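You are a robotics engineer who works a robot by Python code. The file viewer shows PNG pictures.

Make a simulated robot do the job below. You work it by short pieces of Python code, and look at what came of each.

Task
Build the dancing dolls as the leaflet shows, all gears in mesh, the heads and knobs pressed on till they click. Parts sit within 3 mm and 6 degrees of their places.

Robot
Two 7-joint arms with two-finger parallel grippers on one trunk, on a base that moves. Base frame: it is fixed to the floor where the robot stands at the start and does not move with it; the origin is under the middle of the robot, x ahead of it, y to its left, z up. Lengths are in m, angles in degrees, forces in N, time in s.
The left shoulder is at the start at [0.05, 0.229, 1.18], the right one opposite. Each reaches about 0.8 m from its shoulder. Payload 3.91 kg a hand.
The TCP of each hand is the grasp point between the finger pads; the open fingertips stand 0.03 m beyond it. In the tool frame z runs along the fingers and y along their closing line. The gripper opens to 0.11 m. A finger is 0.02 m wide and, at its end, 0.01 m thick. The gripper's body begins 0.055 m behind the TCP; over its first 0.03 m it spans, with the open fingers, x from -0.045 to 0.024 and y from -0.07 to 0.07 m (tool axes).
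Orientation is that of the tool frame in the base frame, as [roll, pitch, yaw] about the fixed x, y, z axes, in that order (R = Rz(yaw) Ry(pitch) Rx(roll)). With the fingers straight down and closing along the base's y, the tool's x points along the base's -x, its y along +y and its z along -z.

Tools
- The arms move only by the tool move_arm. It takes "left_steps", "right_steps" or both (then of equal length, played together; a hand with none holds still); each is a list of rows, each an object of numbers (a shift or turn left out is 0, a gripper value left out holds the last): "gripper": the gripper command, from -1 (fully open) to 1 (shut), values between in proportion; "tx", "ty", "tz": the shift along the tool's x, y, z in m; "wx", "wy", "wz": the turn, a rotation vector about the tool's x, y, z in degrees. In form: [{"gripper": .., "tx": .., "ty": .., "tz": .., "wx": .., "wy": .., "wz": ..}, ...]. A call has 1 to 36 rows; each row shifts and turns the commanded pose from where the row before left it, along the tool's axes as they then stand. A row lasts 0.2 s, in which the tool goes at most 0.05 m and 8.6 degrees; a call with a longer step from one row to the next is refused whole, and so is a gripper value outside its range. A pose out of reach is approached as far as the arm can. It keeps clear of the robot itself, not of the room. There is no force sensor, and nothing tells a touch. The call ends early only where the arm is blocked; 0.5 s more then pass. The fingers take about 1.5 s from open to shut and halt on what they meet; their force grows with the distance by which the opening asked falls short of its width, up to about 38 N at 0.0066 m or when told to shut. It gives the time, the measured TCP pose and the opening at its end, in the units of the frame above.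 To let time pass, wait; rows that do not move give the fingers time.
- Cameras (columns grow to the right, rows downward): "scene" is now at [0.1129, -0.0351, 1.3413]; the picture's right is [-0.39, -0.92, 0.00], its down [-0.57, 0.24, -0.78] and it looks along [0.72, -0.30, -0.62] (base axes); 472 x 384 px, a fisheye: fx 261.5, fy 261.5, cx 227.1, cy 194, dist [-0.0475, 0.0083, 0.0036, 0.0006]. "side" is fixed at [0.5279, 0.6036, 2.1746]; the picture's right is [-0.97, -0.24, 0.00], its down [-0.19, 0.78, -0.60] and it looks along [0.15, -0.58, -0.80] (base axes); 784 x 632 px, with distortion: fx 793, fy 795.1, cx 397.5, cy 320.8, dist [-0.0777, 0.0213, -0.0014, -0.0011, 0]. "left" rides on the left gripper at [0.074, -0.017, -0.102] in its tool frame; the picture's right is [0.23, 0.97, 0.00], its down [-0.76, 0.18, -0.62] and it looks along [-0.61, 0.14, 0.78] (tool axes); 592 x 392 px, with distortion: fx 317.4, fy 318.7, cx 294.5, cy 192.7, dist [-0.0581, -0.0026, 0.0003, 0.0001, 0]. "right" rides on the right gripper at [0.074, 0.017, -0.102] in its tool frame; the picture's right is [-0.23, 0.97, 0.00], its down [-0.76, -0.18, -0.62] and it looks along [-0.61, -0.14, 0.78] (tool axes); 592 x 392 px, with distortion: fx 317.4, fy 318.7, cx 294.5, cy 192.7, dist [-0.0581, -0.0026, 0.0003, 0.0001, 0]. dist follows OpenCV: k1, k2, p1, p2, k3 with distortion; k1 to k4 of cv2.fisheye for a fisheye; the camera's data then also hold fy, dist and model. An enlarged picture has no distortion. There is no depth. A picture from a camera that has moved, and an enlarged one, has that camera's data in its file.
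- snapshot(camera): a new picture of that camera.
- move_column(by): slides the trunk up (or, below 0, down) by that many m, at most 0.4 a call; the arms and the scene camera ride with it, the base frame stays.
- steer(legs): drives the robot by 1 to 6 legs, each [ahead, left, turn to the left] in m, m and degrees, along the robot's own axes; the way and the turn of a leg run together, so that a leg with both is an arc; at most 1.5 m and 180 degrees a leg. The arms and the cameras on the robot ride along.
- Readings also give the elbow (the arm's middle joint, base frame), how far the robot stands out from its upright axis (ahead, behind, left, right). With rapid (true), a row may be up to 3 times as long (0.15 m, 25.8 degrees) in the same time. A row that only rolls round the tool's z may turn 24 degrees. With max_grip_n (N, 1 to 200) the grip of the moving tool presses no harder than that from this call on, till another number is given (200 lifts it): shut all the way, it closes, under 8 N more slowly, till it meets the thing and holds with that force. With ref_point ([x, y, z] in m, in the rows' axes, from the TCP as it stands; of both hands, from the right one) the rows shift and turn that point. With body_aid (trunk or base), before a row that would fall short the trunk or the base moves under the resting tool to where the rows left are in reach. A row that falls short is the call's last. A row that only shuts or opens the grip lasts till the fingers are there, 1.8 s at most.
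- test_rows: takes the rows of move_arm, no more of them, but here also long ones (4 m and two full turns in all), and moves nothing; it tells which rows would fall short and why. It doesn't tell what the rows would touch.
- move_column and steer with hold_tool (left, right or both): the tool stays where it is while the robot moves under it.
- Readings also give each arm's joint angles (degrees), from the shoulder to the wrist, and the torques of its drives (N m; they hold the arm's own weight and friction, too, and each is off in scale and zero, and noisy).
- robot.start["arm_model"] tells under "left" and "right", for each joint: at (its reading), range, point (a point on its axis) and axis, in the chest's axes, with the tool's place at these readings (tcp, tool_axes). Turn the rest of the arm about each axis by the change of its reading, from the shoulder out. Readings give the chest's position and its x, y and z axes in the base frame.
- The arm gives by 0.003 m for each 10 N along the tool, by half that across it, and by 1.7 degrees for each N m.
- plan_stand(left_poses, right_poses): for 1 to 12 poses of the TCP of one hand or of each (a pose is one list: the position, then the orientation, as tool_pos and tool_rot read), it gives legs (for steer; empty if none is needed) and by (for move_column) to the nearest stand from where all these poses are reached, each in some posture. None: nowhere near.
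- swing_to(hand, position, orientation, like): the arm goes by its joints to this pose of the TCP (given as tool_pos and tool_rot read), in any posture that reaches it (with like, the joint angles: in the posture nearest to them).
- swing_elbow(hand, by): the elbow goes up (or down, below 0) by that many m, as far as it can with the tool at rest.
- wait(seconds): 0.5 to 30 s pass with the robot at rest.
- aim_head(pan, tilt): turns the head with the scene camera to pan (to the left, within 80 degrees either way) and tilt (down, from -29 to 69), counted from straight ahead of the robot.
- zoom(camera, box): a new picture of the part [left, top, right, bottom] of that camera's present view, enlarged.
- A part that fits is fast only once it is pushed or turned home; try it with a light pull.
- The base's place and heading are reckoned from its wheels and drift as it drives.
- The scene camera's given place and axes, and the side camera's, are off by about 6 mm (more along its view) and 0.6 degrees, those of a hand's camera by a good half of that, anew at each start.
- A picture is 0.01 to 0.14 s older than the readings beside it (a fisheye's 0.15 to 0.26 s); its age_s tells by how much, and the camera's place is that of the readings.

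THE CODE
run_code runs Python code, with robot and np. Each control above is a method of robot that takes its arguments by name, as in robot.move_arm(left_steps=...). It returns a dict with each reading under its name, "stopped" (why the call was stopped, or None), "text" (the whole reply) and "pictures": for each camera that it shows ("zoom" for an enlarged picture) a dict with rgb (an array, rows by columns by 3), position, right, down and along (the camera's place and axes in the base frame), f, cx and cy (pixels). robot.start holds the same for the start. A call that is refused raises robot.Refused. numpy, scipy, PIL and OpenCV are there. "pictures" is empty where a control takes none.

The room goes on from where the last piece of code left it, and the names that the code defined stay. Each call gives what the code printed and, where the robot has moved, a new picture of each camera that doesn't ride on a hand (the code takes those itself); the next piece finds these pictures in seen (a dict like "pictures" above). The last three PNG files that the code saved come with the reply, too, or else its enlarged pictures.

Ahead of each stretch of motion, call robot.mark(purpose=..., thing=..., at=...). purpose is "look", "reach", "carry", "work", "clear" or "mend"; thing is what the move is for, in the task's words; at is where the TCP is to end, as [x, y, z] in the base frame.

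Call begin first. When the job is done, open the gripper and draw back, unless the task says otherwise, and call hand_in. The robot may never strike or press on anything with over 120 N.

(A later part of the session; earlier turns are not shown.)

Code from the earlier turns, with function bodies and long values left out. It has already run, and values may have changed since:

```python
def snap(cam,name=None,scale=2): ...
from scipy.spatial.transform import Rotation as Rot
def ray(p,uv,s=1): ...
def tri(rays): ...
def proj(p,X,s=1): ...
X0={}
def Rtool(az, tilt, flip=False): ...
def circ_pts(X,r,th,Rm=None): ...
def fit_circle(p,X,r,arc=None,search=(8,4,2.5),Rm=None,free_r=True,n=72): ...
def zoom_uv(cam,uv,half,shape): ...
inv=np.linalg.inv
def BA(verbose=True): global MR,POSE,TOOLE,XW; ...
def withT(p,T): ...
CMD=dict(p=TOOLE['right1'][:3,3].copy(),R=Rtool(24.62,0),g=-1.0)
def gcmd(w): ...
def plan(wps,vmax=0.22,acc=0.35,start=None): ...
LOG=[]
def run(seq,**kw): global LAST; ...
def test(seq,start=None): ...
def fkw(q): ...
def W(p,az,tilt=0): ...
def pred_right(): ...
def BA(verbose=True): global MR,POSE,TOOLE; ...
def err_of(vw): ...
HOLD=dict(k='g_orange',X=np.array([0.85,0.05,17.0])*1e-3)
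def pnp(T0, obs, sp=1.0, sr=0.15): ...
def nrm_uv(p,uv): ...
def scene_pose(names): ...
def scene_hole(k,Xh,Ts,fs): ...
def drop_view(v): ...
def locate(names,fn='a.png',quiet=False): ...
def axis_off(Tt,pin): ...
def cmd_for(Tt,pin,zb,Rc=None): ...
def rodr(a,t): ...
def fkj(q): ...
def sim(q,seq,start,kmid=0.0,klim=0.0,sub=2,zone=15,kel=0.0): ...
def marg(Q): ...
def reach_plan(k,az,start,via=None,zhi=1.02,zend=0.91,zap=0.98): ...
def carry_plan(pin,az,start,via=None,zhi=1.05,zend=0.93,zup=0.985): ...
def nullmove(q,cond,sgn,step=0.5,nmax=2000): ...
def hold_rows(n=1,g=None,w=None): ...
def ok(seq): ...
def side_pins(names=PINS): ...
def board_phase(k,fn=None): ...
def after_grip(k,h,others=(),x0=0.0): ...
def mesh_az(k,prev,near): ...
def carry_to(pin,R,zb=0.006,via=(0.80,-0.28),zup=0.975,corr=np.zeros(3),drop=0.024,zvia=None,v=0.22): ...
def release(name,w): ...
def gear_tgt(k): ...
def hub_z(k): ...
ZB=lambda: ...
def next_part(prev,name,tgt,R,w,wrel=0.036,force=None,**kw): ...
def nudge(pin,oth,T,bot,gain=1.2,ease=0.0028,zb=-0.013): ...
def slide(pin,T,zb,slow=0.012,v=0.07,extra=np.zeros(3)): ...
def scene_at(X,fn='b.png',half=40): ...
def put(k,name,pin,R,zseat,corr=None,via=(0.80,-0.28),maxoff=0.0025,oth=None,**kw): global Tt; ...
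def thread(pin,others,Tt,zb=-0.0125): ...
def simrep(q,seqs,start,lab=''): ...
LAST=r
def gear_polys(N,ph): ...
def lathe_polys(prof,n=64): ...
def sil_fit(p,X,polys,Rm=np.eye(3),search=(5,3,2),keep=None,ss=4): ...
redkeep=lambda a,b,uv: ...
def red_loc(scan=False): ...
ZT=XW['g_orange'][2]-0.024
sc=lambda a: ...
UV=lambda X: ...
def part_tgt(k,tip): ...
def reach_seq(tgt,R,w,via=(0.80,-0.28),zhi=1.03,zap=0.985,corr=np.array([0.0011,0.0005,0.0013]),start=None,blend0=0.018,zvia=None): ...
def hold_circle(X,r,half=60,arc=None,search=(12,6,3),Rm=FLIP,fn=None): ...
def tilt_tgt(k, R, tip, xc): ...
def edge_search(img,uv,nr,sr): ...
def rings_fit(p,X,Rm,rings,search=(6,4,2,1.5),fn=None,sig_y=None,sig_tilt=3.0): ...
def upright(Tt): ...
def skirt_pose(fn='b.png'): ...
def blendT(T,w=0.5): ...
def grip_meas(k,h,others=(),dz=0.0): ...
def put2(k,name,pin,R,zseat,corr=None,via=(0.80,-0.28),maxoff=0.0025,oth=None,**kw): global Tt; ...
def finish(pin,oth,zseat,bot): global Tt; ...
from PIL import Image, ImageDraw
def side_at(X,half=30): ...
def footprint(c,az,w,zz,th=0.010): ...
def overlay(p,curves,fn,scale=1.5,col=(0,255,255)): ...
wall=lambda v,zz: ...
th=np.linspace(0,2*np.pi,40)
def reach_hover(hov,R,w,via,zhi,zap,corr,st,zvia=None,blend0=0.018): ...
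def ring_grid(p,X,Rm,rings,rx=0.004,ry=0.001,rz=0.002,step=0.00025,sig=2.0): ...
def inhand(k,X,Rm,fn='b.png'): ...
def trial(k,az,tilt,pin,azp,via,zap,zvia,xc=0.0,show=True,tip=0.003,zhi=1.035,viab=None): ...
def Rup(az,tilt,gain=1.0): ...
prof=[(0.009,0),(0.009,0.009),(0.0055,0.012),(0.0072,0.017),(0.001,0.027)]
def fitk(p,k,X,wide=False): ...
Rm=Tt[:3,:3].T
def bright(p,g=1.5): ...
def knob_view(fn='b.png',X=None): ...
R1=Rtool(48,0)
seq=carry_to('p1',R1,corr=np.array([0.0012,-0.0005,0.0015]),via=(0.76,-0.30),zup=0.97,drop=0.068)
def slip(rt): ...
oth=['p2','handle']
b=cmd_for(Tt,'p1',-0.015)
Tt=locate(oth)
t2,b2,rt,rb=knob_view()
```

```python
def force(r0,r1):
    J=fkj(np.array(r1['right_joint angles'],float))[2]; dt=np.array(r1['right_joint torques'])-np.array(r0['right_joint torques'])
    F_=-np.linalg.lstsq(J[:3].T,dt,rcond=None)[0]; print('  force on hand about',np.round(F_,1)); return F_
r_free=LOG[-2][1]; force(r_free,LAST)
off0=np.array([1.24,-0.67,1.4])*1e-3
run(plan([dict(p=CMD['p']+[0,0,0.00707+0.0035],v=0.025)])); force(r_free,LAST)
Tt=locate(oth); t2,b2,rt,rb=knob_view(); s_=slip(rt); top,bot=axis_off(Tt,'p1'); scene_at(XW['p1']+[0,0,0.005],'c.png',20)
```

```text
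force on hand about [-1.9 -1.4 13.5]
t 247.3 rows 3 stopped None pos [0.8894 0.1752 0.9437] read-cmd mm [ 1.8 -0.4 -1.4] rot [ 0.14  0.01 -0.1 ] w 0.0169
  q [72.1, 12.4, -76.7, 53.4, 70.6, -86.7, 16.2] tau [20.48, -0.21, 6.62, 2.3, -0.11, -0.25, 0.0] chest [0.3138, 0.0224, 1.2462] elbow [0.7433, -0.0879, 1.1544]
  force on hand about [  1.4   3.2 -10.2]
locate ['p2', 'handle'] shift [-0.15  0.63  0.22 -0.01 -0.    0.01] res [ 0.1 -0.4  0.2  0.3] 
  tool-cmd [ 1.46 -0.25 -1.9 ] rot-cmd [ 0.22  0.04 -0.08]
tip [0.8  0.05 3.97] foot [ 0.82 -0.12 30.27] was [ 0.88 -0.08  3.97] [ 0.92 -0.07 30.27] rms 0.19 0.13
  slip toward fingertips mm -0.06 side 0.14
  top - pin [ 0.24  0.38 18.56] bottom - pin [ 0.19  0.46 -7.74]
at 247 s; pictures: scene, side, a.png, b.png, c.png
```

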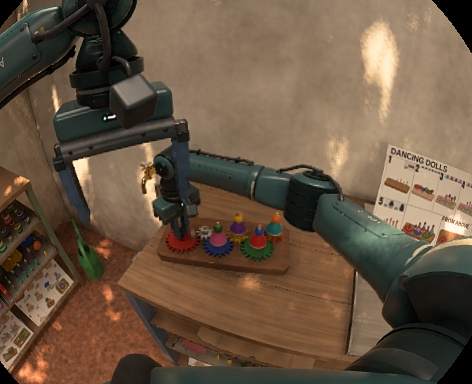

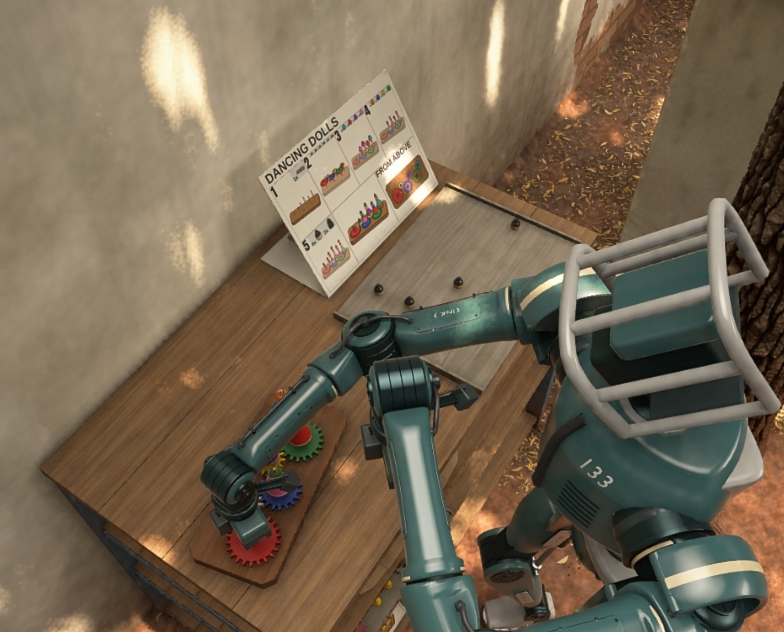

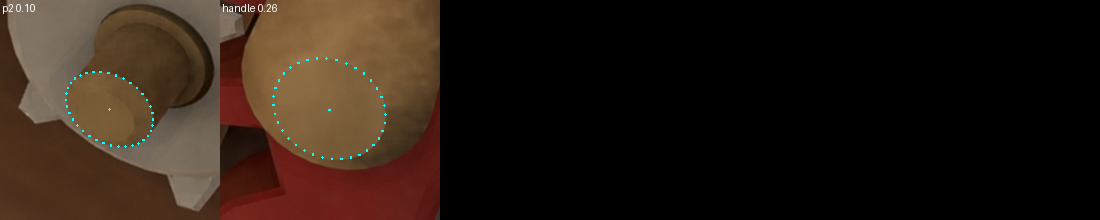

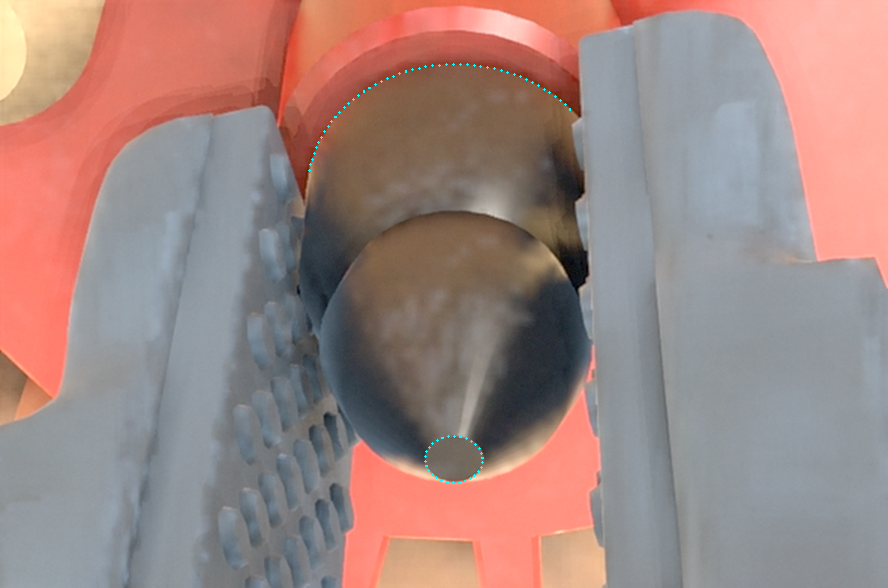

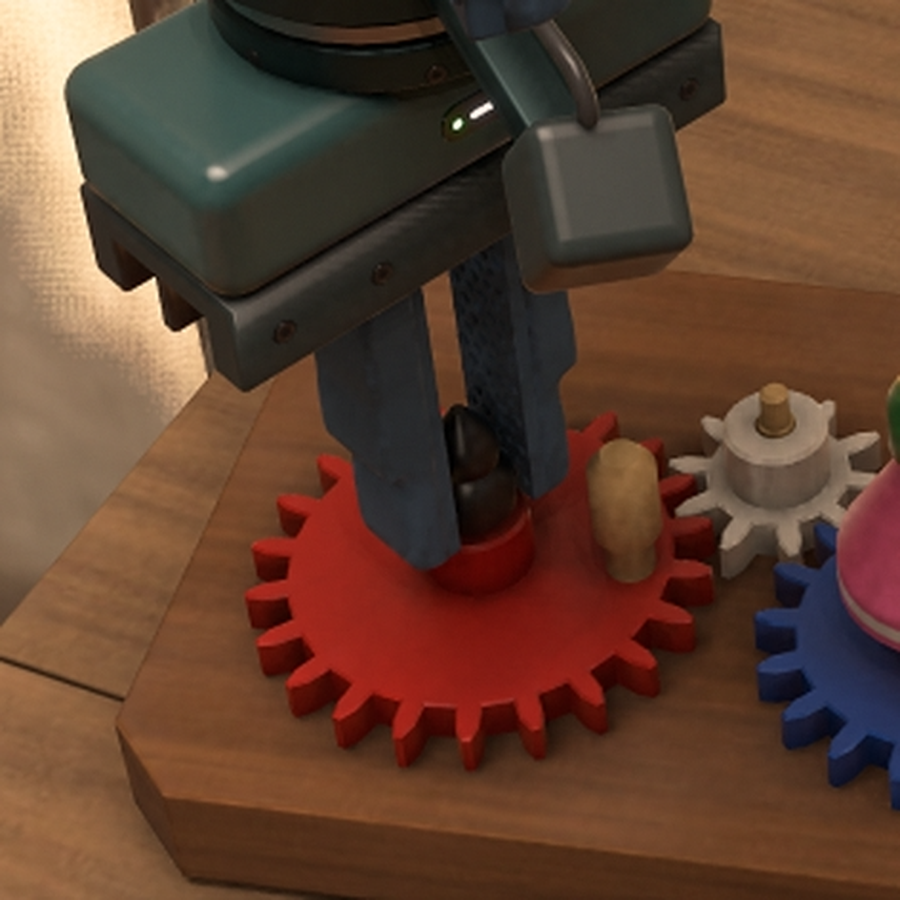

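```python
q0=LAST['right_joint angles']; st=dict(CMD,g=gcmd(0.034))
for az,tilt in [(-55,-6),(-55,-8),(-45,-8),(-40,-10)]:
    seq,qs,q2=trial('k1',az,tilt,'p2',10,(0.71,-0.29),0.945,1.01,zhi=1.04,viab=(0.71,-0.27)); print(np.round(q2[:,5].min()))
    tg=tilt_tgt('k1',Rtool(az,tilt),0.002,0.0)
    test([W(CMD['p']+[0,0,0.095],48),W([0.71,-0.29,1.01],-25,tilt*0.6),W([*tg[:2],0.945],az,tilt),W(tg,az,tilt),W([*tg[:2],0.945],az,tilt),W([0.71,-0.27,1.04],-25,tilt),W([0.917,0.116,1.045],10,tilt),W([0.917,0.116,0.935],10,tilt)])
pk=side_at(X0['k1']-[0,0,0.013],20); overlay(pk,[circ_pts(np.r_[X0['k1'][:2],ZT+zz],r_,th) for r_,zz in prof],'c.png',1.0)
```

```text
-55 -6 26 True end [  48.  129. -118.  131.   76.  -28.   79.] maxJ2 137.0 maxJ4 137.0 back [ 69.  17. -64.  52.  67. -96.  45.] maxstep 11.0
-103.0
8 every row is in reach
-55 -8 26 True end [  47.  129. -117.  130.   83.  -28.   73.] maxJ2 137.0 maxJ4 136.0 back [ 70.  16. -65.  49.  69. -97.  43.] maxstep 11.0
-104.0
8 every row is in reach
-45 -8 25 True end [  47.  128. -116.  130.   81.  -30.   65.] maxJ2 136.0 maxJ4 136.0 back [ 70.  16. -65.  49.  69. -97.  43.] maxstep 11.0
-104.0
8 every row is in reach
-40 -10 25 True end [  46.  127. -115.  129.   86.  -31.   57.] maxJ2 135.0 maxJ4 135.0 back [ 71.  15. -66.  45.  70. -98.  41.] maxstep 11.0
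-104.0
8 every row is in reach
at 247 s; pictures: scene, side, c.png
```

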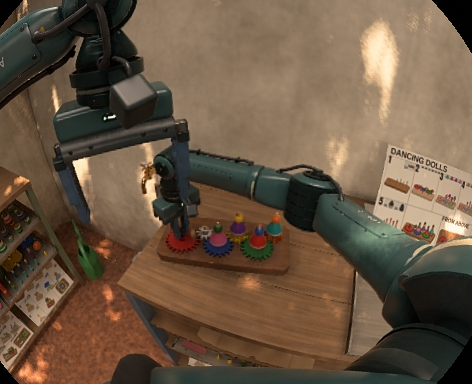

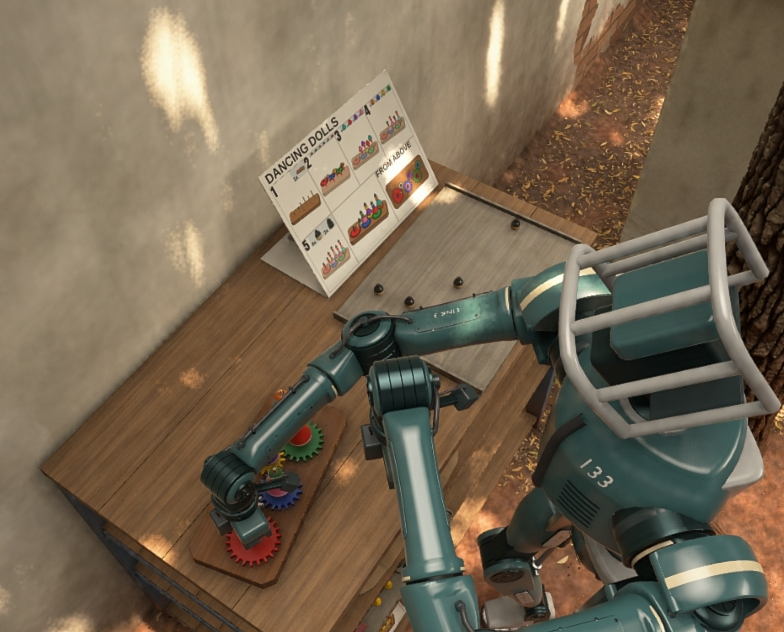

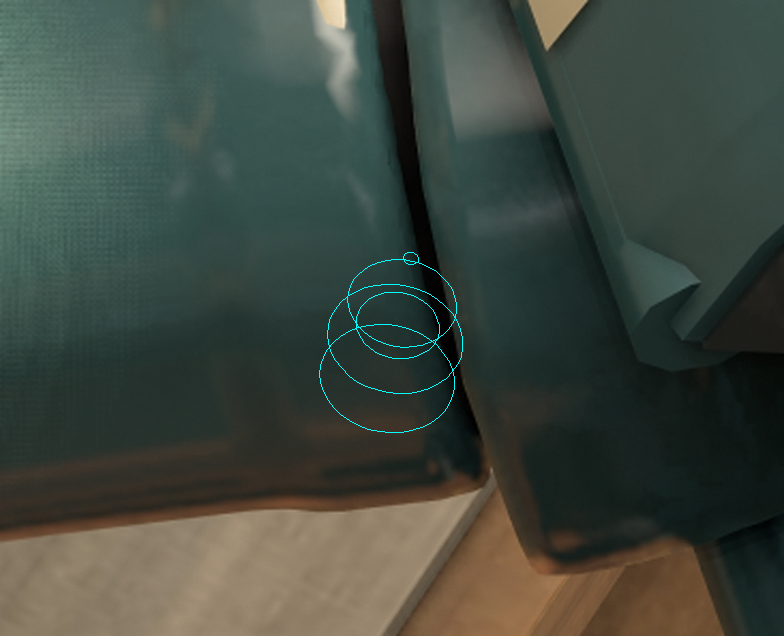

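```python
Rk=Rtool(-50,-6); tgt=tilt_tgt('k1',Rk,0.0018,0.0)
next_part('knob','knob',tgt,Rk,0.034,wrel=0.034,via=(0.71,-0.29),zhi=1.04,zvia=1.01,zap=0.95,corr=np.array([0.0018,0.0005,0.0004]))
full,Tt=pred_right(); print('tool-cmd',np.round((Tt[:3,3]-CMD['p'])*1e3,2))
Rm=Tt[:3,:3].T; Xk=(inv(Tt)@np.r_[X0['k1'][:2],ZT+0.0263,1])[:3]; print('expected tip',np.round(Xk*1e3,2)); Xk[1]=0
HOLD.clear(); HOLD.update(k='k1',X=Xk,h=0.0263,ax=-Rm[:,2],Rm=Rm.copy())
t_,b_,rt,rb=knob_view(); snap('right','c.png')
```

```text
t 248.1 rows 1 stopped None pos [0.8886 0.1758 0.9467] read-cmd mm [1.  0.2 1.6] rot [ 0.14  0.01 -0.1 ] w 0.0342
  q [72.4, 12.4, -76.5, 53.4, 70.7, -87.1, 16.1] tau [15.82, -1.39, 5.07, 1.51, -0.02, 0.1, -0.02] chest [0.3146, 0.0219, 1.2474] elbow [0.7423, -0.0889, 1.1579]
t 254.7 rows 27 stopped None pos [ 0.5347 -0.3799  0.9009] read-cmd mm [ 1.2 -2.1  0.8] rot [0.09 0.2  0.11] w 0.0163
  q [54.6, 131.4, -120.3, 130.3, 76.9, -33.7, 70.6] tau [-5.42, 5.52, 2.75, 0.37, 0.05, 0.08, -0.05] chest [0.3146, 0.022, 1.2449] elbow [0.4086, -0.454, 1.3473]
tool-cmd [ 2.1  -1.91  0.13]
expected tip [4.48 1.33 6.64]
tip [ 4.69 -0.07  6.64] foot [ 1.95 -0.03 32.78] was [4.48 0.   6.64] [ 1.62  0.02 32.78] rms 0.08 0.12
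at 255 s; pictures: scene, side, b.png, c.png
```

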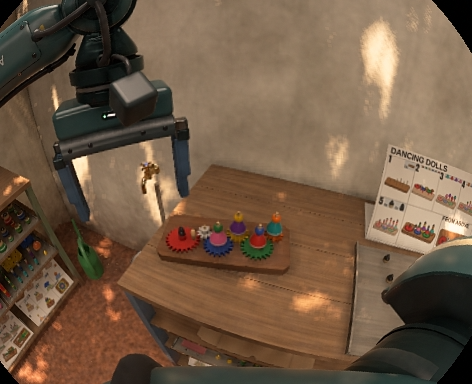

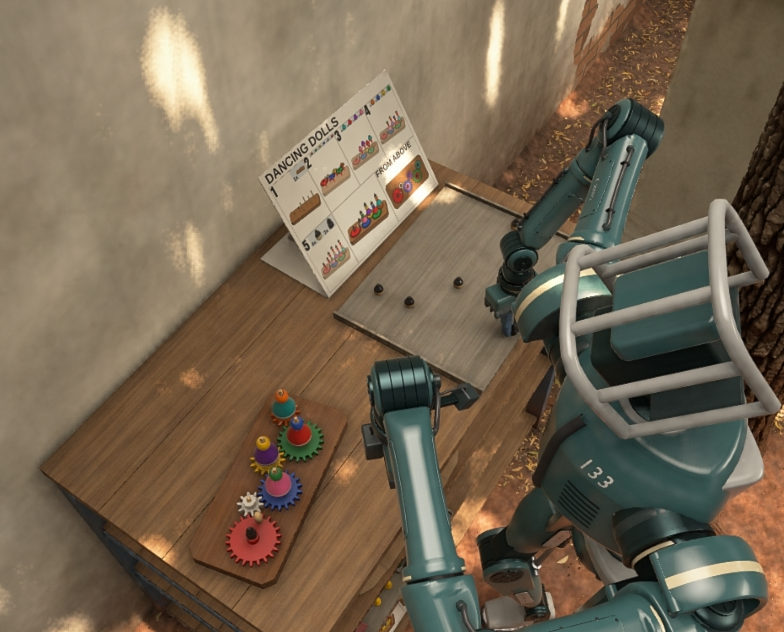

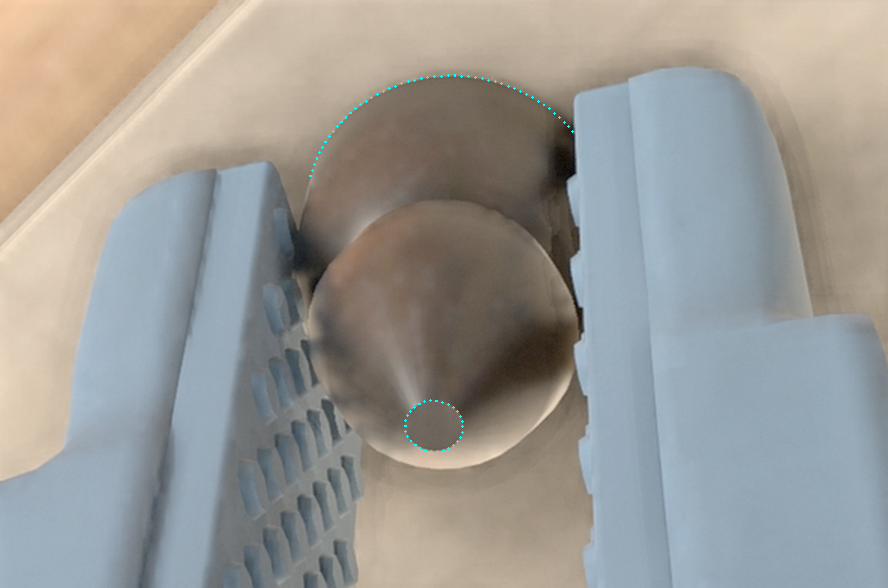

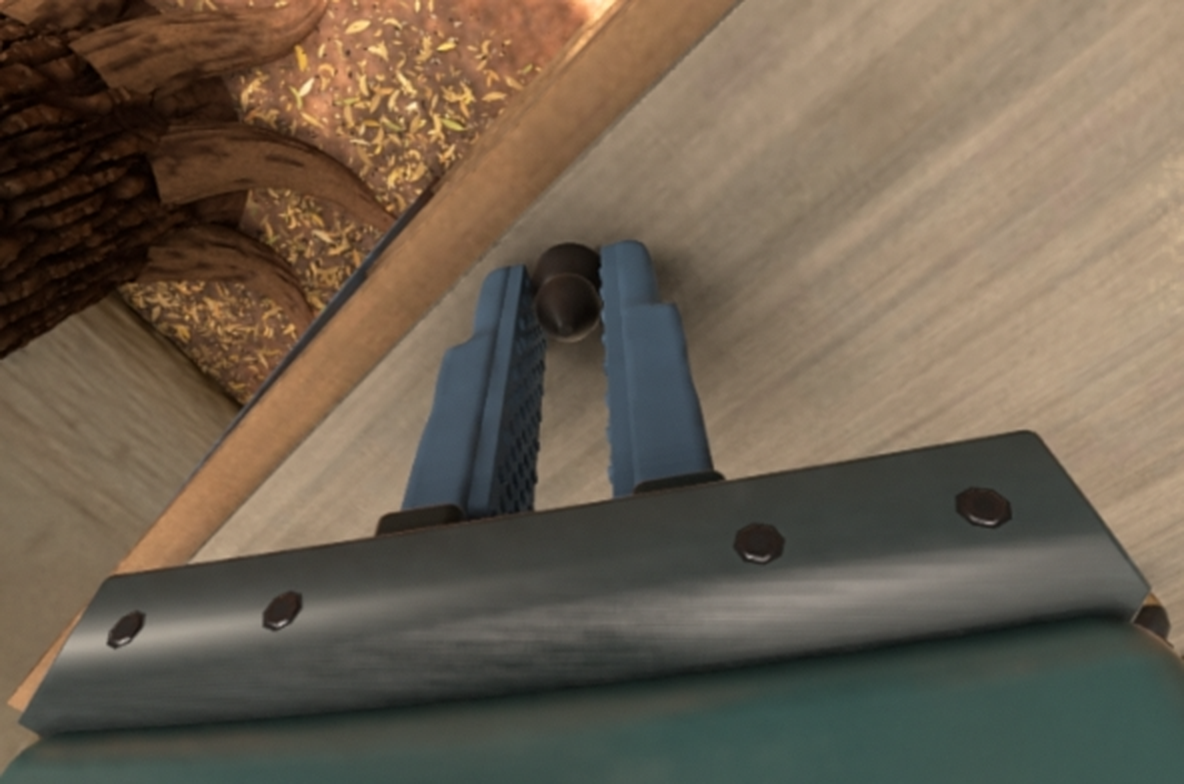

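```python
def set_hold(t,b,w=0.5):
    ax=(b-t)/np.linalg.norm(b-t); ax=(1-w)*HOLD['ax']+w*ax; ax/=np.linalg.norm(ax); mid=(t+b)/2
    HOLD.update(X=mid-ax*HOLD['h']/2,Rm=Rot.from_rotvec(np.cross(HOLD['ax'],ax)).as_matrix()@HOLD['Rm'],ax=ax)
set_hold(t_,b_); print(HOLD['X'],HOLD['ax'])
def cap_carry(name,pin,R,oth,view,corr=np.array([0.0014,-0.0007,0.0015]),**kw):
    global Tt
    seq=carry_to(pin,R,corr=corr,**kw); assert ok(seq)
    robot.mark(purpose='carry',thing=name,at=[float(a) for a in XW[pin]+[0,0,-0.008]-R.apply(HOLD['X']+HOLD['ax']*HOLD['h'])])
    run(seq); snap('right','c.png')
    if LAST['right_gripper_width']<0.01: print('HALT: empty'); return False
    Tt=locate(oth); t,b,rt,rb=view(); mv=max(np.linalg.norm(t-HOLD['X']),np.linalg.norm(b-HOLD['X']-HOLD['ax']*HOLD['h'])); top,bot=axis_off(Tt,pin)
    if mv>0.0005 or np.linalg.norm(bot[:2])>0.0022: print('HALT at hover',mv); return False
    return True
def cap_on(pin,oth,view):
    global Tt,r_free
    T=blendT(Tt,0.25); a=cmd_for(T,pin,0.0025); b=cmd_for(T,pin,-0.005)
    run(plan([dict(p=a,v=0.025,blend=0.001),dict(p=b,v=0.025)])); r_free=LAST
    Tt=locate(oth); t,b_,rt,rb=view(); s=slip(rt); top,bot=axis_off(Tt,pin)
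    if bot[2]>-0.0035 or abs(s)>0.0006: print('HALT: not on'); return False
    return True
def cap_press(name,pin,oth,view,over=0.007,pull=0.003):
    global Tt
    b=cmd_for(Tt,pin,-0.008-over); _,bot0=axis_off(Tt,pin)
    robot.mark(purpose='work',thing=name,at=[float(a) for a in Tt[:3,3]-[0,0,0.008+bot0[2]]])
    run(plan([dict(p=b,v=0.018)])); force(r_free,LAST)
    Tt=locate(oth); t,b_,rt,rb=view(); s1=slip(rt); top,bot=axis_off(Tt,pin); z1=bot[2]-s1; print('  pressed: foot at',round(z1*1e3,2))
    if z1>-0.0071: print('HALT: not home'); return False
    run(plan([dict(p=CMD['p']+[0,0,bot[2]+0.008+over+pull],v=0.025)])); force(r_free,LAST)
    Tt=locate(oth); t,b_,rt,rb=view(); s2=slip(rt); top,bot=axis_off(Tt,pin); z2=bot[2]-s2; print('  pulled: foot at',round(z2*1e3,2))
    scene_at(XW[pin]+[0,0,0.005],'c.png',20); return z2-z1<0.0006
oth=['p3','p4','p5','handle']
print(cap_carry('knob','p2',Rup(10,-6),oth,knob_view,via=(0.72,-0.25),zup=0.95,drop=0.068,zvia=1.04) and cap_on('p2',oth,knob_view) and cap_press('knob','p2',oth,knob_view))
```

```text
[ 0.0047 -0.0001  0.0066] [-0.1065  0.0011  0.9943]
t 260.4 rows 27 stopped None pos [0.9184 0.1161 0.9605] read-cmd mm [ 0.4 -1.4  3. ] rot [ 0.04  0.09 -0.1 ] w 0.0163
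  q [72.6, 17.4, -71.6, 49.5, 73.3, -93.3, 44.4] tau [16.22, -0.84, 4.98, 1.17, 0.0, 0.09, -0.06] chest [0.3134, 0.0218, 1.246] elbow [0.7481, -0.1125, 1.1605]
locate ['p4'] shift [-0.61  0.45  0.17 -0.    0.   -0.01] res [0.2 0.1] 
  tool-cmd [ 0.93 -0.79  2.23] rot-cmd [ 0.05  0.08 -0.1 ]
tip [ 4.65 -0.07  6.63] foot [ 1.88 -0.03 32.78] was [ 4.72 -0.07  6.63] [ 1.92 -0.04 32.78] rms 0.09 0.19
  top - pin [-0.48 -0.07 33.04] bottom - pin [-0.52 -0.05  6.74]
t 261.3 rows 3 stopped None pos [0.9197 0.1166 0.9468] read-cmd mm [ 1.4 -0.9  1. ] rot [ 0.04  0.09 -0.1 ] w 0.0163
  q [71.7, 16.6, -71.7, 47.8, 72.8, -92.0, 43.6] tau [15.24, -0.5, 4.44, 0.99, -0.09, 0.17, -0.07] chest [0.3134, 0.0218, 1.246] elbow [0.7452, -0.1089, 1.1549]
locate ['p3', 'p4', 'handle'] shift [-0.54 -0.14 -0.16 -0.02  0.    0.02] res [-0.1  0.5 -0.1 -0.4  0.2  0.1] 
  tool-cmd [ 1.73 -0.9   1.26] rot-cmd [ 0.04  0.09 -0.15]
tip [ 4.65 -0.07  6.63] foot [ 1.89 -0.04 32.78] was [ 4.72 -0.07  6.63] [ 1.92 -0.04 32.78] rms 0.1 0.13
  slip toward fingertips mm -0.12 side 0.02
  top - pin [ 0.62 -0.18 20.32] bottom - pin [ 0.58 -0.16 -5.98]
  top - pin [ 0.62 -0.18 20.32] bottom - pin [ 0.58 -0.16 -5.98]
t 262.1 rows 3 stopped None pos [0.9193 0.1158 0.9454] read-cmd mm [ 1.5 -1.8  8.6] rot [ 0.08 -0.1  -0.2 ] w 0.0163
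  q [71.5, 16.4, -71.7, 47.5, 72.5, -91.6, 43.5] tau [8.45, -1.56, 2.45, 0.39, 0.07, 0.46, -0.12] chest [0.3128, 0.0199, 1.2448] elbow [0.7469, -0.1112, 1.1564]
  force on hand about [ 1.3 -1.8 12.1]
locate ['p3', 'p4', 'handle'] shift [-0.41  0.21 -0.17 -0.03 -0.    0.03] res [-0.1  0.3 -0.1 -0.5  0.3  0.3] 
  tool-cmd [ 2.01 -0.87  8.58] rot-cmd [ 0.1  -0.17 -0.23]
tip [ 4.78 -0.04  6.63] foot [ 1.86 -0.04 32.78] was [ 4.72 -0.07  6.63] [ 1.92 -0.04 32.78] rms 0.15 0.14
  slip toward fingertips mm 0.11 side 0.01
  top - pin [ 0.34  0.02 18.59] bottom - pin [ 0.42  0.07 -7.71]
  pressed: foot at -7.82
t 262.9 rows 3 stopped None pos [0.9194 0.1159 0.9454] read-cmd mm [ 1.6 -1.7 -1.7] rot [ 0.04  0.09 -0.1 ] w 0.0163
  q [71.5, 16.7, -71.5, 48.1, 72.5, -92.0, 43.7] tau [18.86, 0.31, 6.04, 2.34, 0.03, -0.33, -0.05] chest [0.3151, 0.0213, 1.2459] elbow [0.7474, -0.1094, 1.1534]
  force on hand about [ 2.2  2.5 -8.8]
locate ['p3', 'p4', 'handle'] shift [-0.63  0.17 -0.13 -0.02 -0.01  0.05] res [ 0.2  0.2 -0.3 -0.5  0.2  0.5] 
  tool-cmd [ 2.07 -0.8  -1.74] rot-cmd [ 0.09  0.05 -0.11]
tip [4.76 0.05 6.63] foot [ 1.79 -0.07 32.78] was [ 4.72 -0.07  6.63] [ 1.92 -0.04 32.78] rms 0.14 0.14
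  slip toward fingertips mm 0.13 side 0.1
  top - pin [ 0.38  0.09 18.59] bottom - pin [ 0.36  0.13 -7.71]
  pulled: foot at -7.84
True
at 263 s; pictures: scene, side, a.png, b.png, c.png
```

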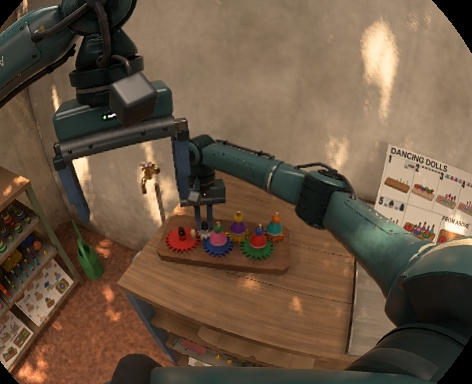

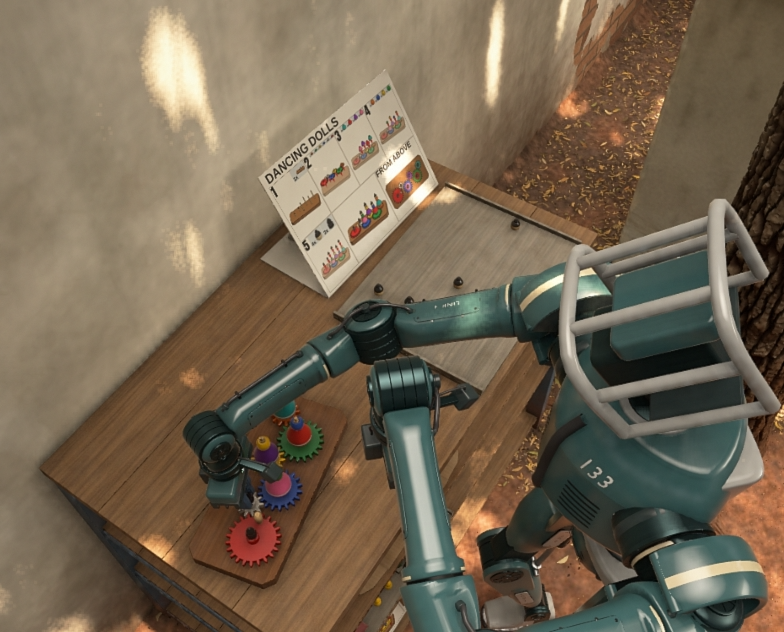

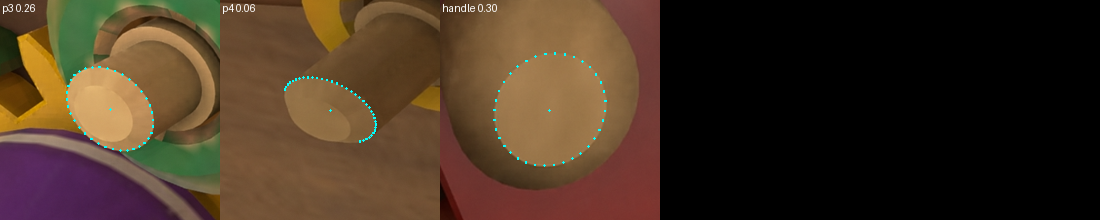

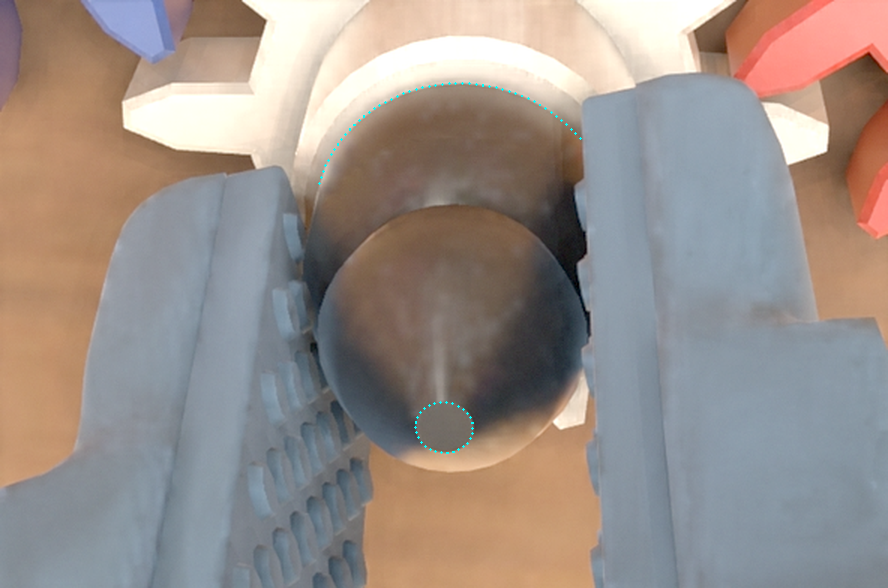

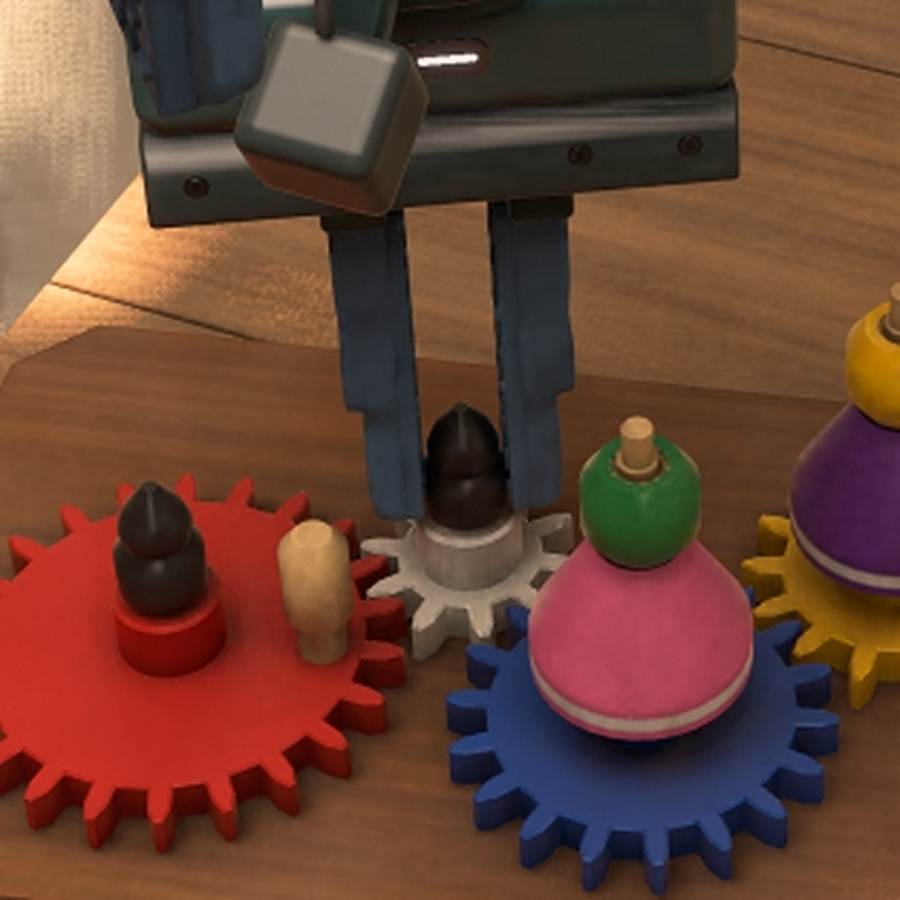

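```python
Rh=Rtool(-10,0); tgt=part_tgt('h2',0.0035)
next_part('knob','head',tgt,Rh,0.035,wrel=0.035,via=(0.82,-0.18),zhi=1.04,zvia=1.035,zap=0.975,corr=np.array([0.0015,-0.001,0.0005]))
full,Tt=pred_right(); print('tool-cmd',np.round((Tt[:3,3]-CMD['p'])*1e3,2))
Rm=Tt[:3,:3].T; Xk=(inv(Tt)@np.r_[X0['h2'][:2],ZT+0.029,1])[:3]; print('expected top',np.round(Xk*1e3,2)); Xk[1]=0
pk=bright(withT(zoom_uv('right',proj(withT(full,MR),Xk-Rm[:,2]*0.015)[0],62,full['rgb'].shape),MR)); PHH=pk
Image.fromarray(pk['rgb']).resize((1184,784),Image.LANCZOS).save('a.png')
overlay(pk,[circ_pts(Xk-Rm[:,2]*zz,r_,th,Rm) for r_,zz in [(0.003,0),(0.0103,0.0165),(0.007,0.029)]],'b.png',2)
```

```text
t 263.7 rows 1 stopped None pos [0.9204 0.1157 0.9495] read-cmd mm [ 2.6 -1.9  2.4] rot [ 0.04  0.09 -0.1 ] w 0.0353
  q [71.7, 16.7, -71.4, 48.1, 72.6, -92.3, 43.7] tau [16.48, -0.91, 4.5, 1.3, 0.1, 0.04, -0.08] chest [0.3142, 0.0215, 1.2472] elbow [0.7439, -0.1113, 1.1566]
t 269.8 rows 24 stopped None pos [ 0.7522 -0.3921  0.9033] read-cmd mm [ 0.8 -0.6  2.5] rot [ 0.2  -0.04 -0.2 ] w 0.0202
  q [47.8, 106.0, -88.8, 104.8, 91.6, -48.9, 33.0] tau [1.05, 8.36, 5.24, -1.1, -0.02, 0.12, -0.05] chest [0.3142, 0.0215, 1.2469] elbow [0.5352, -0.4623, 1.2913]
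tool-cmd [ 1.29 -0.18  3.36]
expected top [-0.35 -0.79  7.36]
at 270 s; pictures: scene, side, a.png, b.png
```

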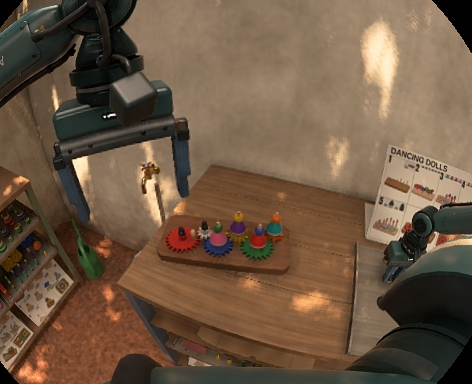

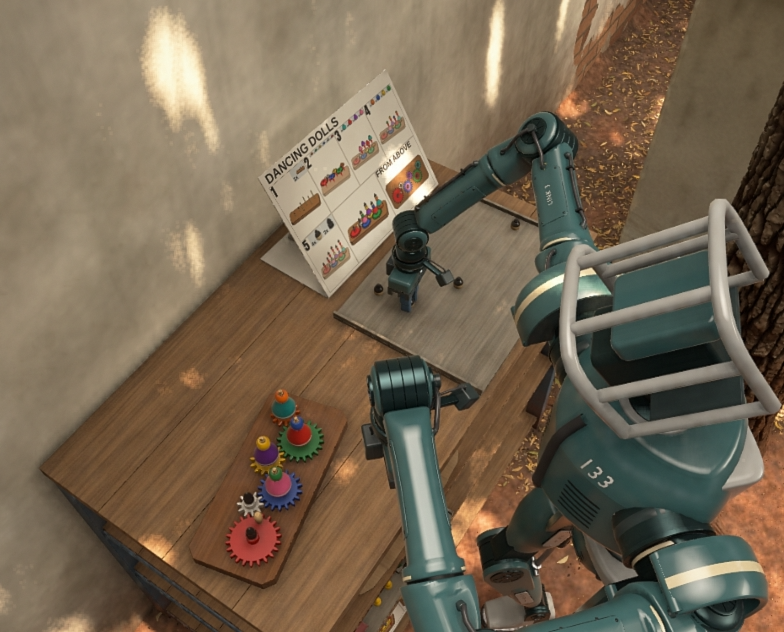

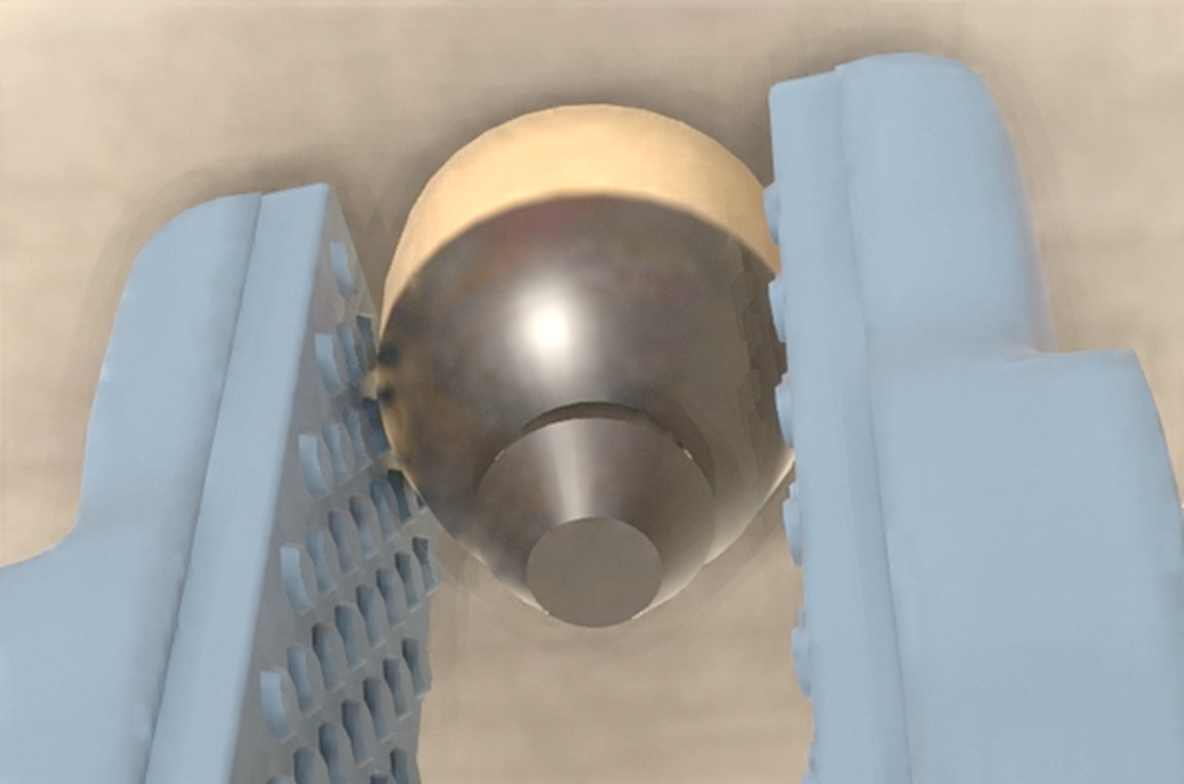

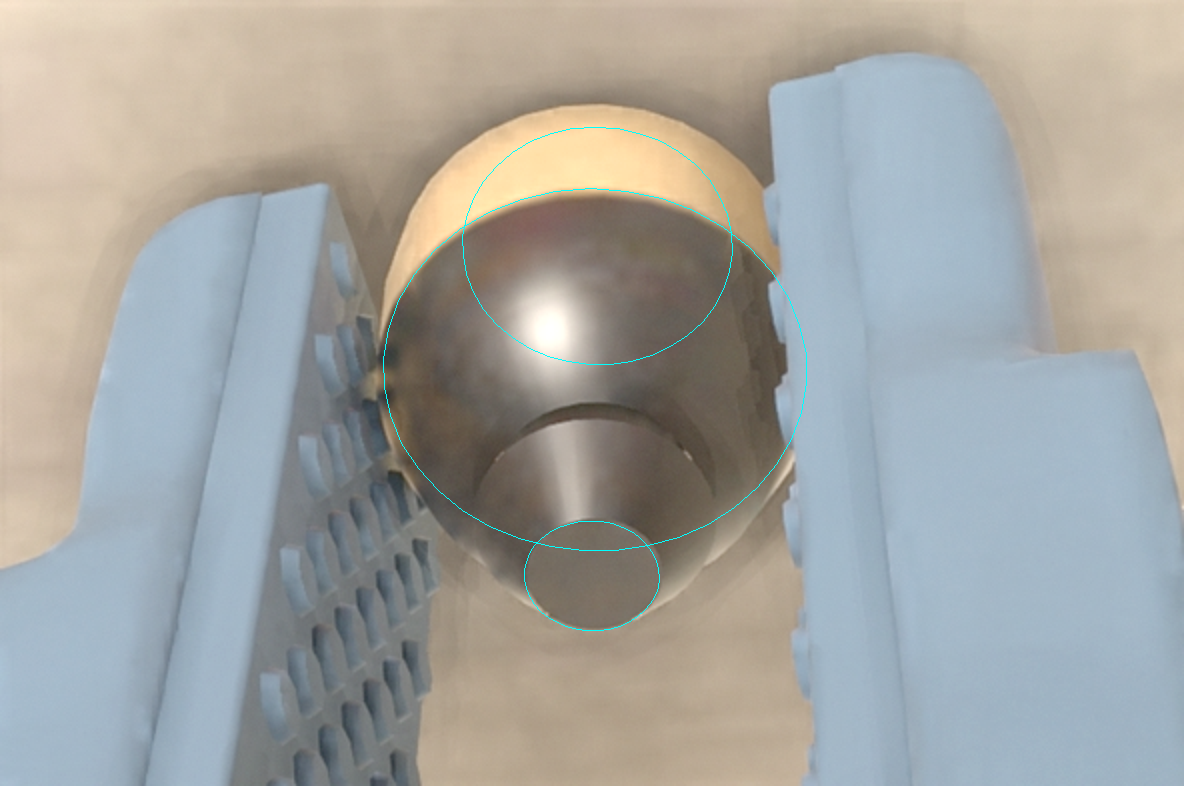

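```python
pk=PHH
Ft=fit_circle(pk,Xk,0.003,search=(4,2,1.5),Rm=Rm,n=90); print('top',np.round(Ft['X']*1e3,2),Ft['r'],Ft['rms'])
o,d=ray(pk,Ft['uv']); print('by size',np.round((o+d*np.linalg.norm(Ft['X']-o)*0.003/Ft['r'])*1e3,2))
Xtop=o+d*(0.0072-o[2])/d[2]; out=[]
for nm,r_,zz,arc in (('hair',0.0103,0.0162,(-50,75)),('chin',0.0095,0.0255,(-50,60))):
    F_=fit_circle(pk,Xtop-Rm[:,2]*zz,r_,search=(8,4,2),Rm=Rm,arc=arc,n=100); o2,d2=ray(pk,F_['uv']); Xq,res=tri([(Xtop,Rm[:,2]),(o2,d2)])
    out.append((F_['r']*np.linalg.norm(Xq-o2)/np.linalg.norm(F_['X']-o2),np.linalg.norm(Xq-Xtop),F_)); print(nm,'r',out[-1][0],'below top',out[-1][1],res,F_['rms'])
im=Image.fromarray(pk['rgb']).resize((1184,784),Image.LANCZOS); dr=ImageDraw.Draw(im)
for F_,c in ((Ft,'cyan'),(out[0][2],'red'),(out[1][2],'blue')):
    for u in F_['curve'][::2]: dr.ellipse([2*u[0]-0.5,2*u[1]-0.5,2*u[0]+1.5,2*u[1]+1.5],fill=c)
im.save('a.png'); print(np.round(Xtop*1e3,2))
ph=side_at(X0['h3']-[0,0,0.014],9); overlay(bright(ph),[circ_pts(np.r_[X0['h3'][:2],ZT+0.029-zz],r_,th) for r_,zz in [(0.003,0),out[0][:2],out[1][:2],(0.007,0.029)]],'b.png',1.3)
```

```text
top [-0.28  0.12  7.43] 0.003022080752390972 0.09183314592494418
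by size [0.27 0.27 6.64]
hair r 0.010598627701617276 below top 0.015186423368679392 [3.799385078510197e-05, 3.799385078509917e-05] 0.17635037678506127
chin r 0.010048418885159238 below top 0.02512081676993145 [9.71430629993708e-05, 9.71430629993713e-05] 0.0999228111525324
[-0.12  0.16  7.2 ]
at 270 s; pictures: a.png, b.png
```

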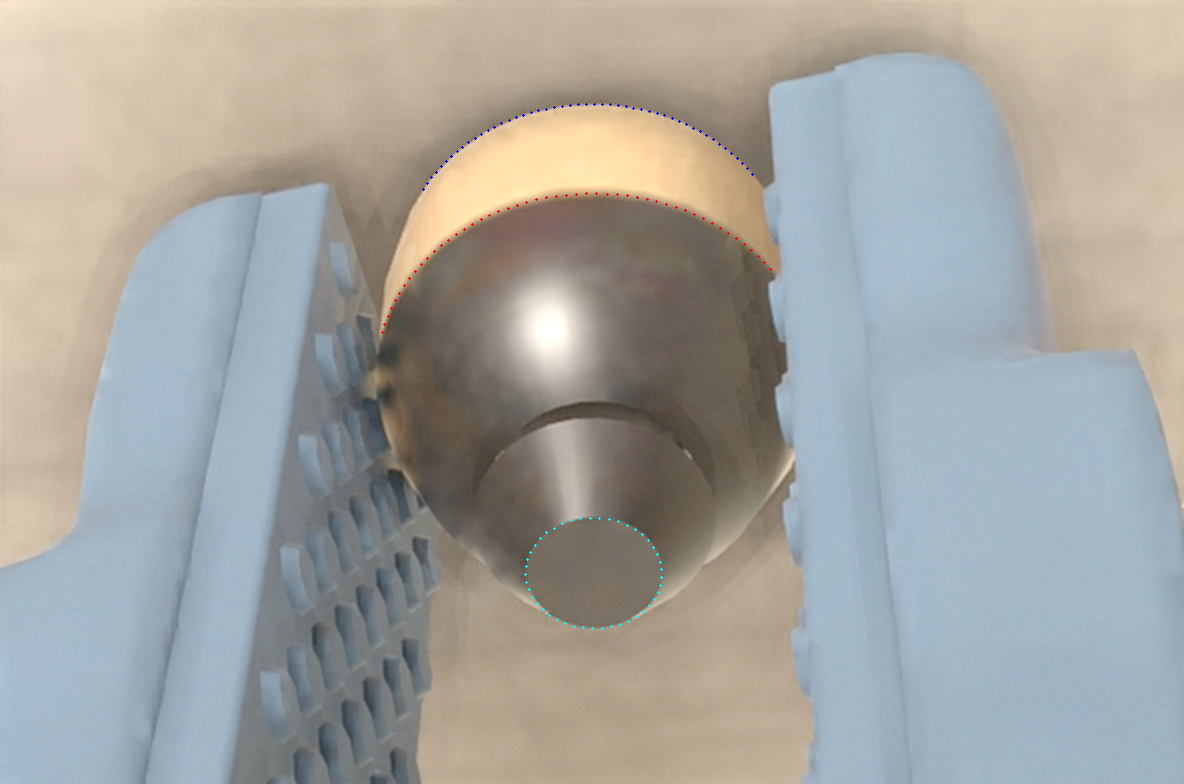

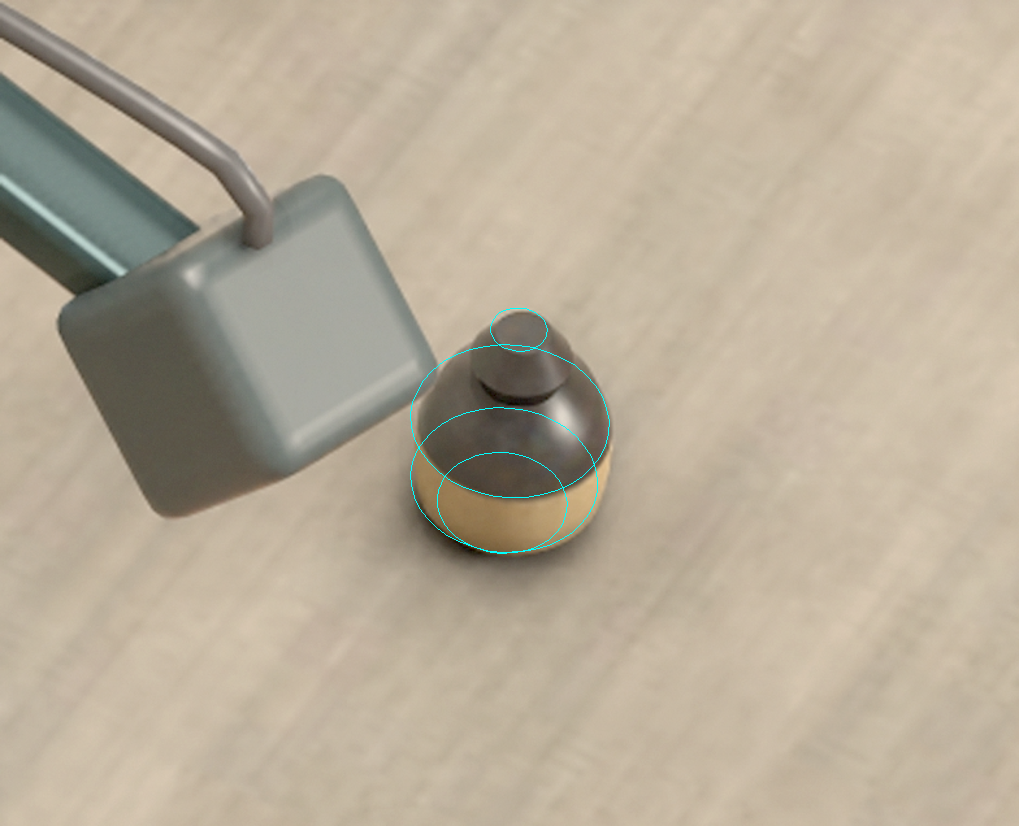

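```python
CH=(0.01005,0.02512)
def head_view(fn='b.png'):
    X=HOLD['X']; Rm=HOLD['Rm']; full=snap('right'); C=X+HOLD['ax']*CH[1]
    pk=bright(withT(zoom_uv('right',proj(withT(full,MR),X+HOLD['ax']*0.015+[0.001,0,0])[0],62,full['rgb'].shape),MR),1.3)
    a=ring_grid(pk,X,Rm,[(0.003,0,(-180,176)),(CH[0],-CH[1],(-50,60)),(0.0106,-0.01519,(-50,75))],rx=0.003,ry=0.0006,rz=0.0,step=0.00015,sig=1.2)
    Ft=fit_circle(pk,a,0.003,search=(3,2,1.5),Rm=Rm,n=90,free_r=False); Fb=fit_circle(pk,a+HOLD['ax']*CH[1],CH[0],search=(4,3,2),Rm=Rm,arc=(-50,60),n=100,free_r=False)
    im=Image.fromarray(pk['rgb']).resize((888,588),Image.LANCZOS); dr=ImageDraw.Draw(im)
    for F_ in (Ft,Fb):
        for u in F_['curve'][::2]: dr.ellipse([1.5*u[0]-0.7,1.5*u[1]-0.7,1.5*u[0]+1.2,1.5*u[1]+1.2],fill='cyan')
    if fn: im.save(fn)
    rt,rb=ray(pk,Ft['uv']),ray(pk,Fb['uv']); at=lambda r,zz:r[0]+r[1]*(zz-r[0][2])/r[1][2]
    t,c=at(rt,X[2]),at(rb,C[2]); b=t+(c-t)*HOLD['h']/CH[1]
    print('top',np.round(t*1e3,2),'foot',np.round(b*1e3,2),'was',np.round(X*1e3,2),np.round((X+HOLD['ax']*HOLD['h'])*1e3,2),'rms',round(Ft['rms'],2),round(Fb['rms'],2))
    return t,b,rt,rb
HOLD.clear(); HOLD.update(k='h2',X=np.array([-0.00026,0.00012,0.0074]),h=0.029,ax=-Rm[:,2],Rm=Rm.copy())
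t_,b_,_,_=head_view(); set_hold(t_,b_)
oth=['p4','p5','p6','handle']
print(cap_carry('head','p3',Rup(5,0),oth,head_view,via=(0.78,-0.15),zup=0.985,drop=0.02) and cap_on('p3',oth,head_view) and cap_press('head','p3',oth,head_view))
```

```text
top [-0.26  0.12  7.4 ] foot [-0.16 -0.17 36.4 ] was [-0.26  0.12  7.4 ] [-0.27  0.03 36.4 ] rms 0.2 0.12
t 273.9 rows 20 stopped None pos [0.8748 0.0768 1.0157] read-cmd mm [ 2.7 -0.7  0.1] rot [ 0.13 -0.09  0.4 ] w 0.0195
  q [70.9, 32.9, -67.5, 82.4, 72.5, -98.7, 64.3] tau [13.96, 0.78, 6.56, 1.62, 0.0, 0.19, -0.05] chest [0.3142, 0.0216, 1.2477] elbow [0.7533, -0.1966, 1.1645]
locate ['p5', 'p6', 'handle'] shift [ 0.05 -0.13 -0.83  0.02 -0.01  0.04] res [ 0.4  0.4 -0.8 -0.3  0.3  0. ] 
  tool-cmd [ 2.56 -1.18  0.72] rot-cmd [ 0.15 -0.02  0.26]
top [-0.24 -0.06  7.4 ] foot [-0.19 -0.06 36.4 ] was [-0.23  0.07  7.4 ] [-0.18 -0.12 36.4 ] rms 0.14 0.13
  top - pin [ 1.16 -0.46 34.22] bottom - pin [ 1.17 -0.39  5.22]
t 274.8 rows 3 stopped None pos [0.8739 0.0763 1.0082] read-cmd mm [ 2.8 -1.5  2.8] rot [ 0.04 -0.2   0.1 ] w 0.0195
  q [70.1, 32.7, -67.8, 82.5, 71.8, -98.0, 64.6] tau [12.24, -0.82, 5.28, 2.25, 0.46, 0.41, 0.0] chest [0.3142, 0.0224, 1.2471] elbow [0.7511, -0.1957, 1.1637]
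locate ['p5', 'p6', 'handle'] shift [ 0.07  0.3  -0.19 -0.    0.02 -0.03] res [-0.   0.7 -0.  -0.4  0.2 -0.4] 
  tool-cmd [ 2.35 -1.    3.55] rot-cmd [ 0.03 -0.14  0.14]
top [0.02 0.   7.4 ] foot [-0.35 -0.08 36.4 ] was [-0.23  0.07  7.4 ] [-0.18 -0.12 36.4 ] rms 0.31 0.13
  slip toward fingertips mm 0.32 side 0.13
  top - pin [-0.02 -0.05 26.83] bottom - pin [ 0.06 -0.04 -2.17]
HALT: not on
False
at 275 s; pictures: scene, side, c.png, a.png, b.png
```

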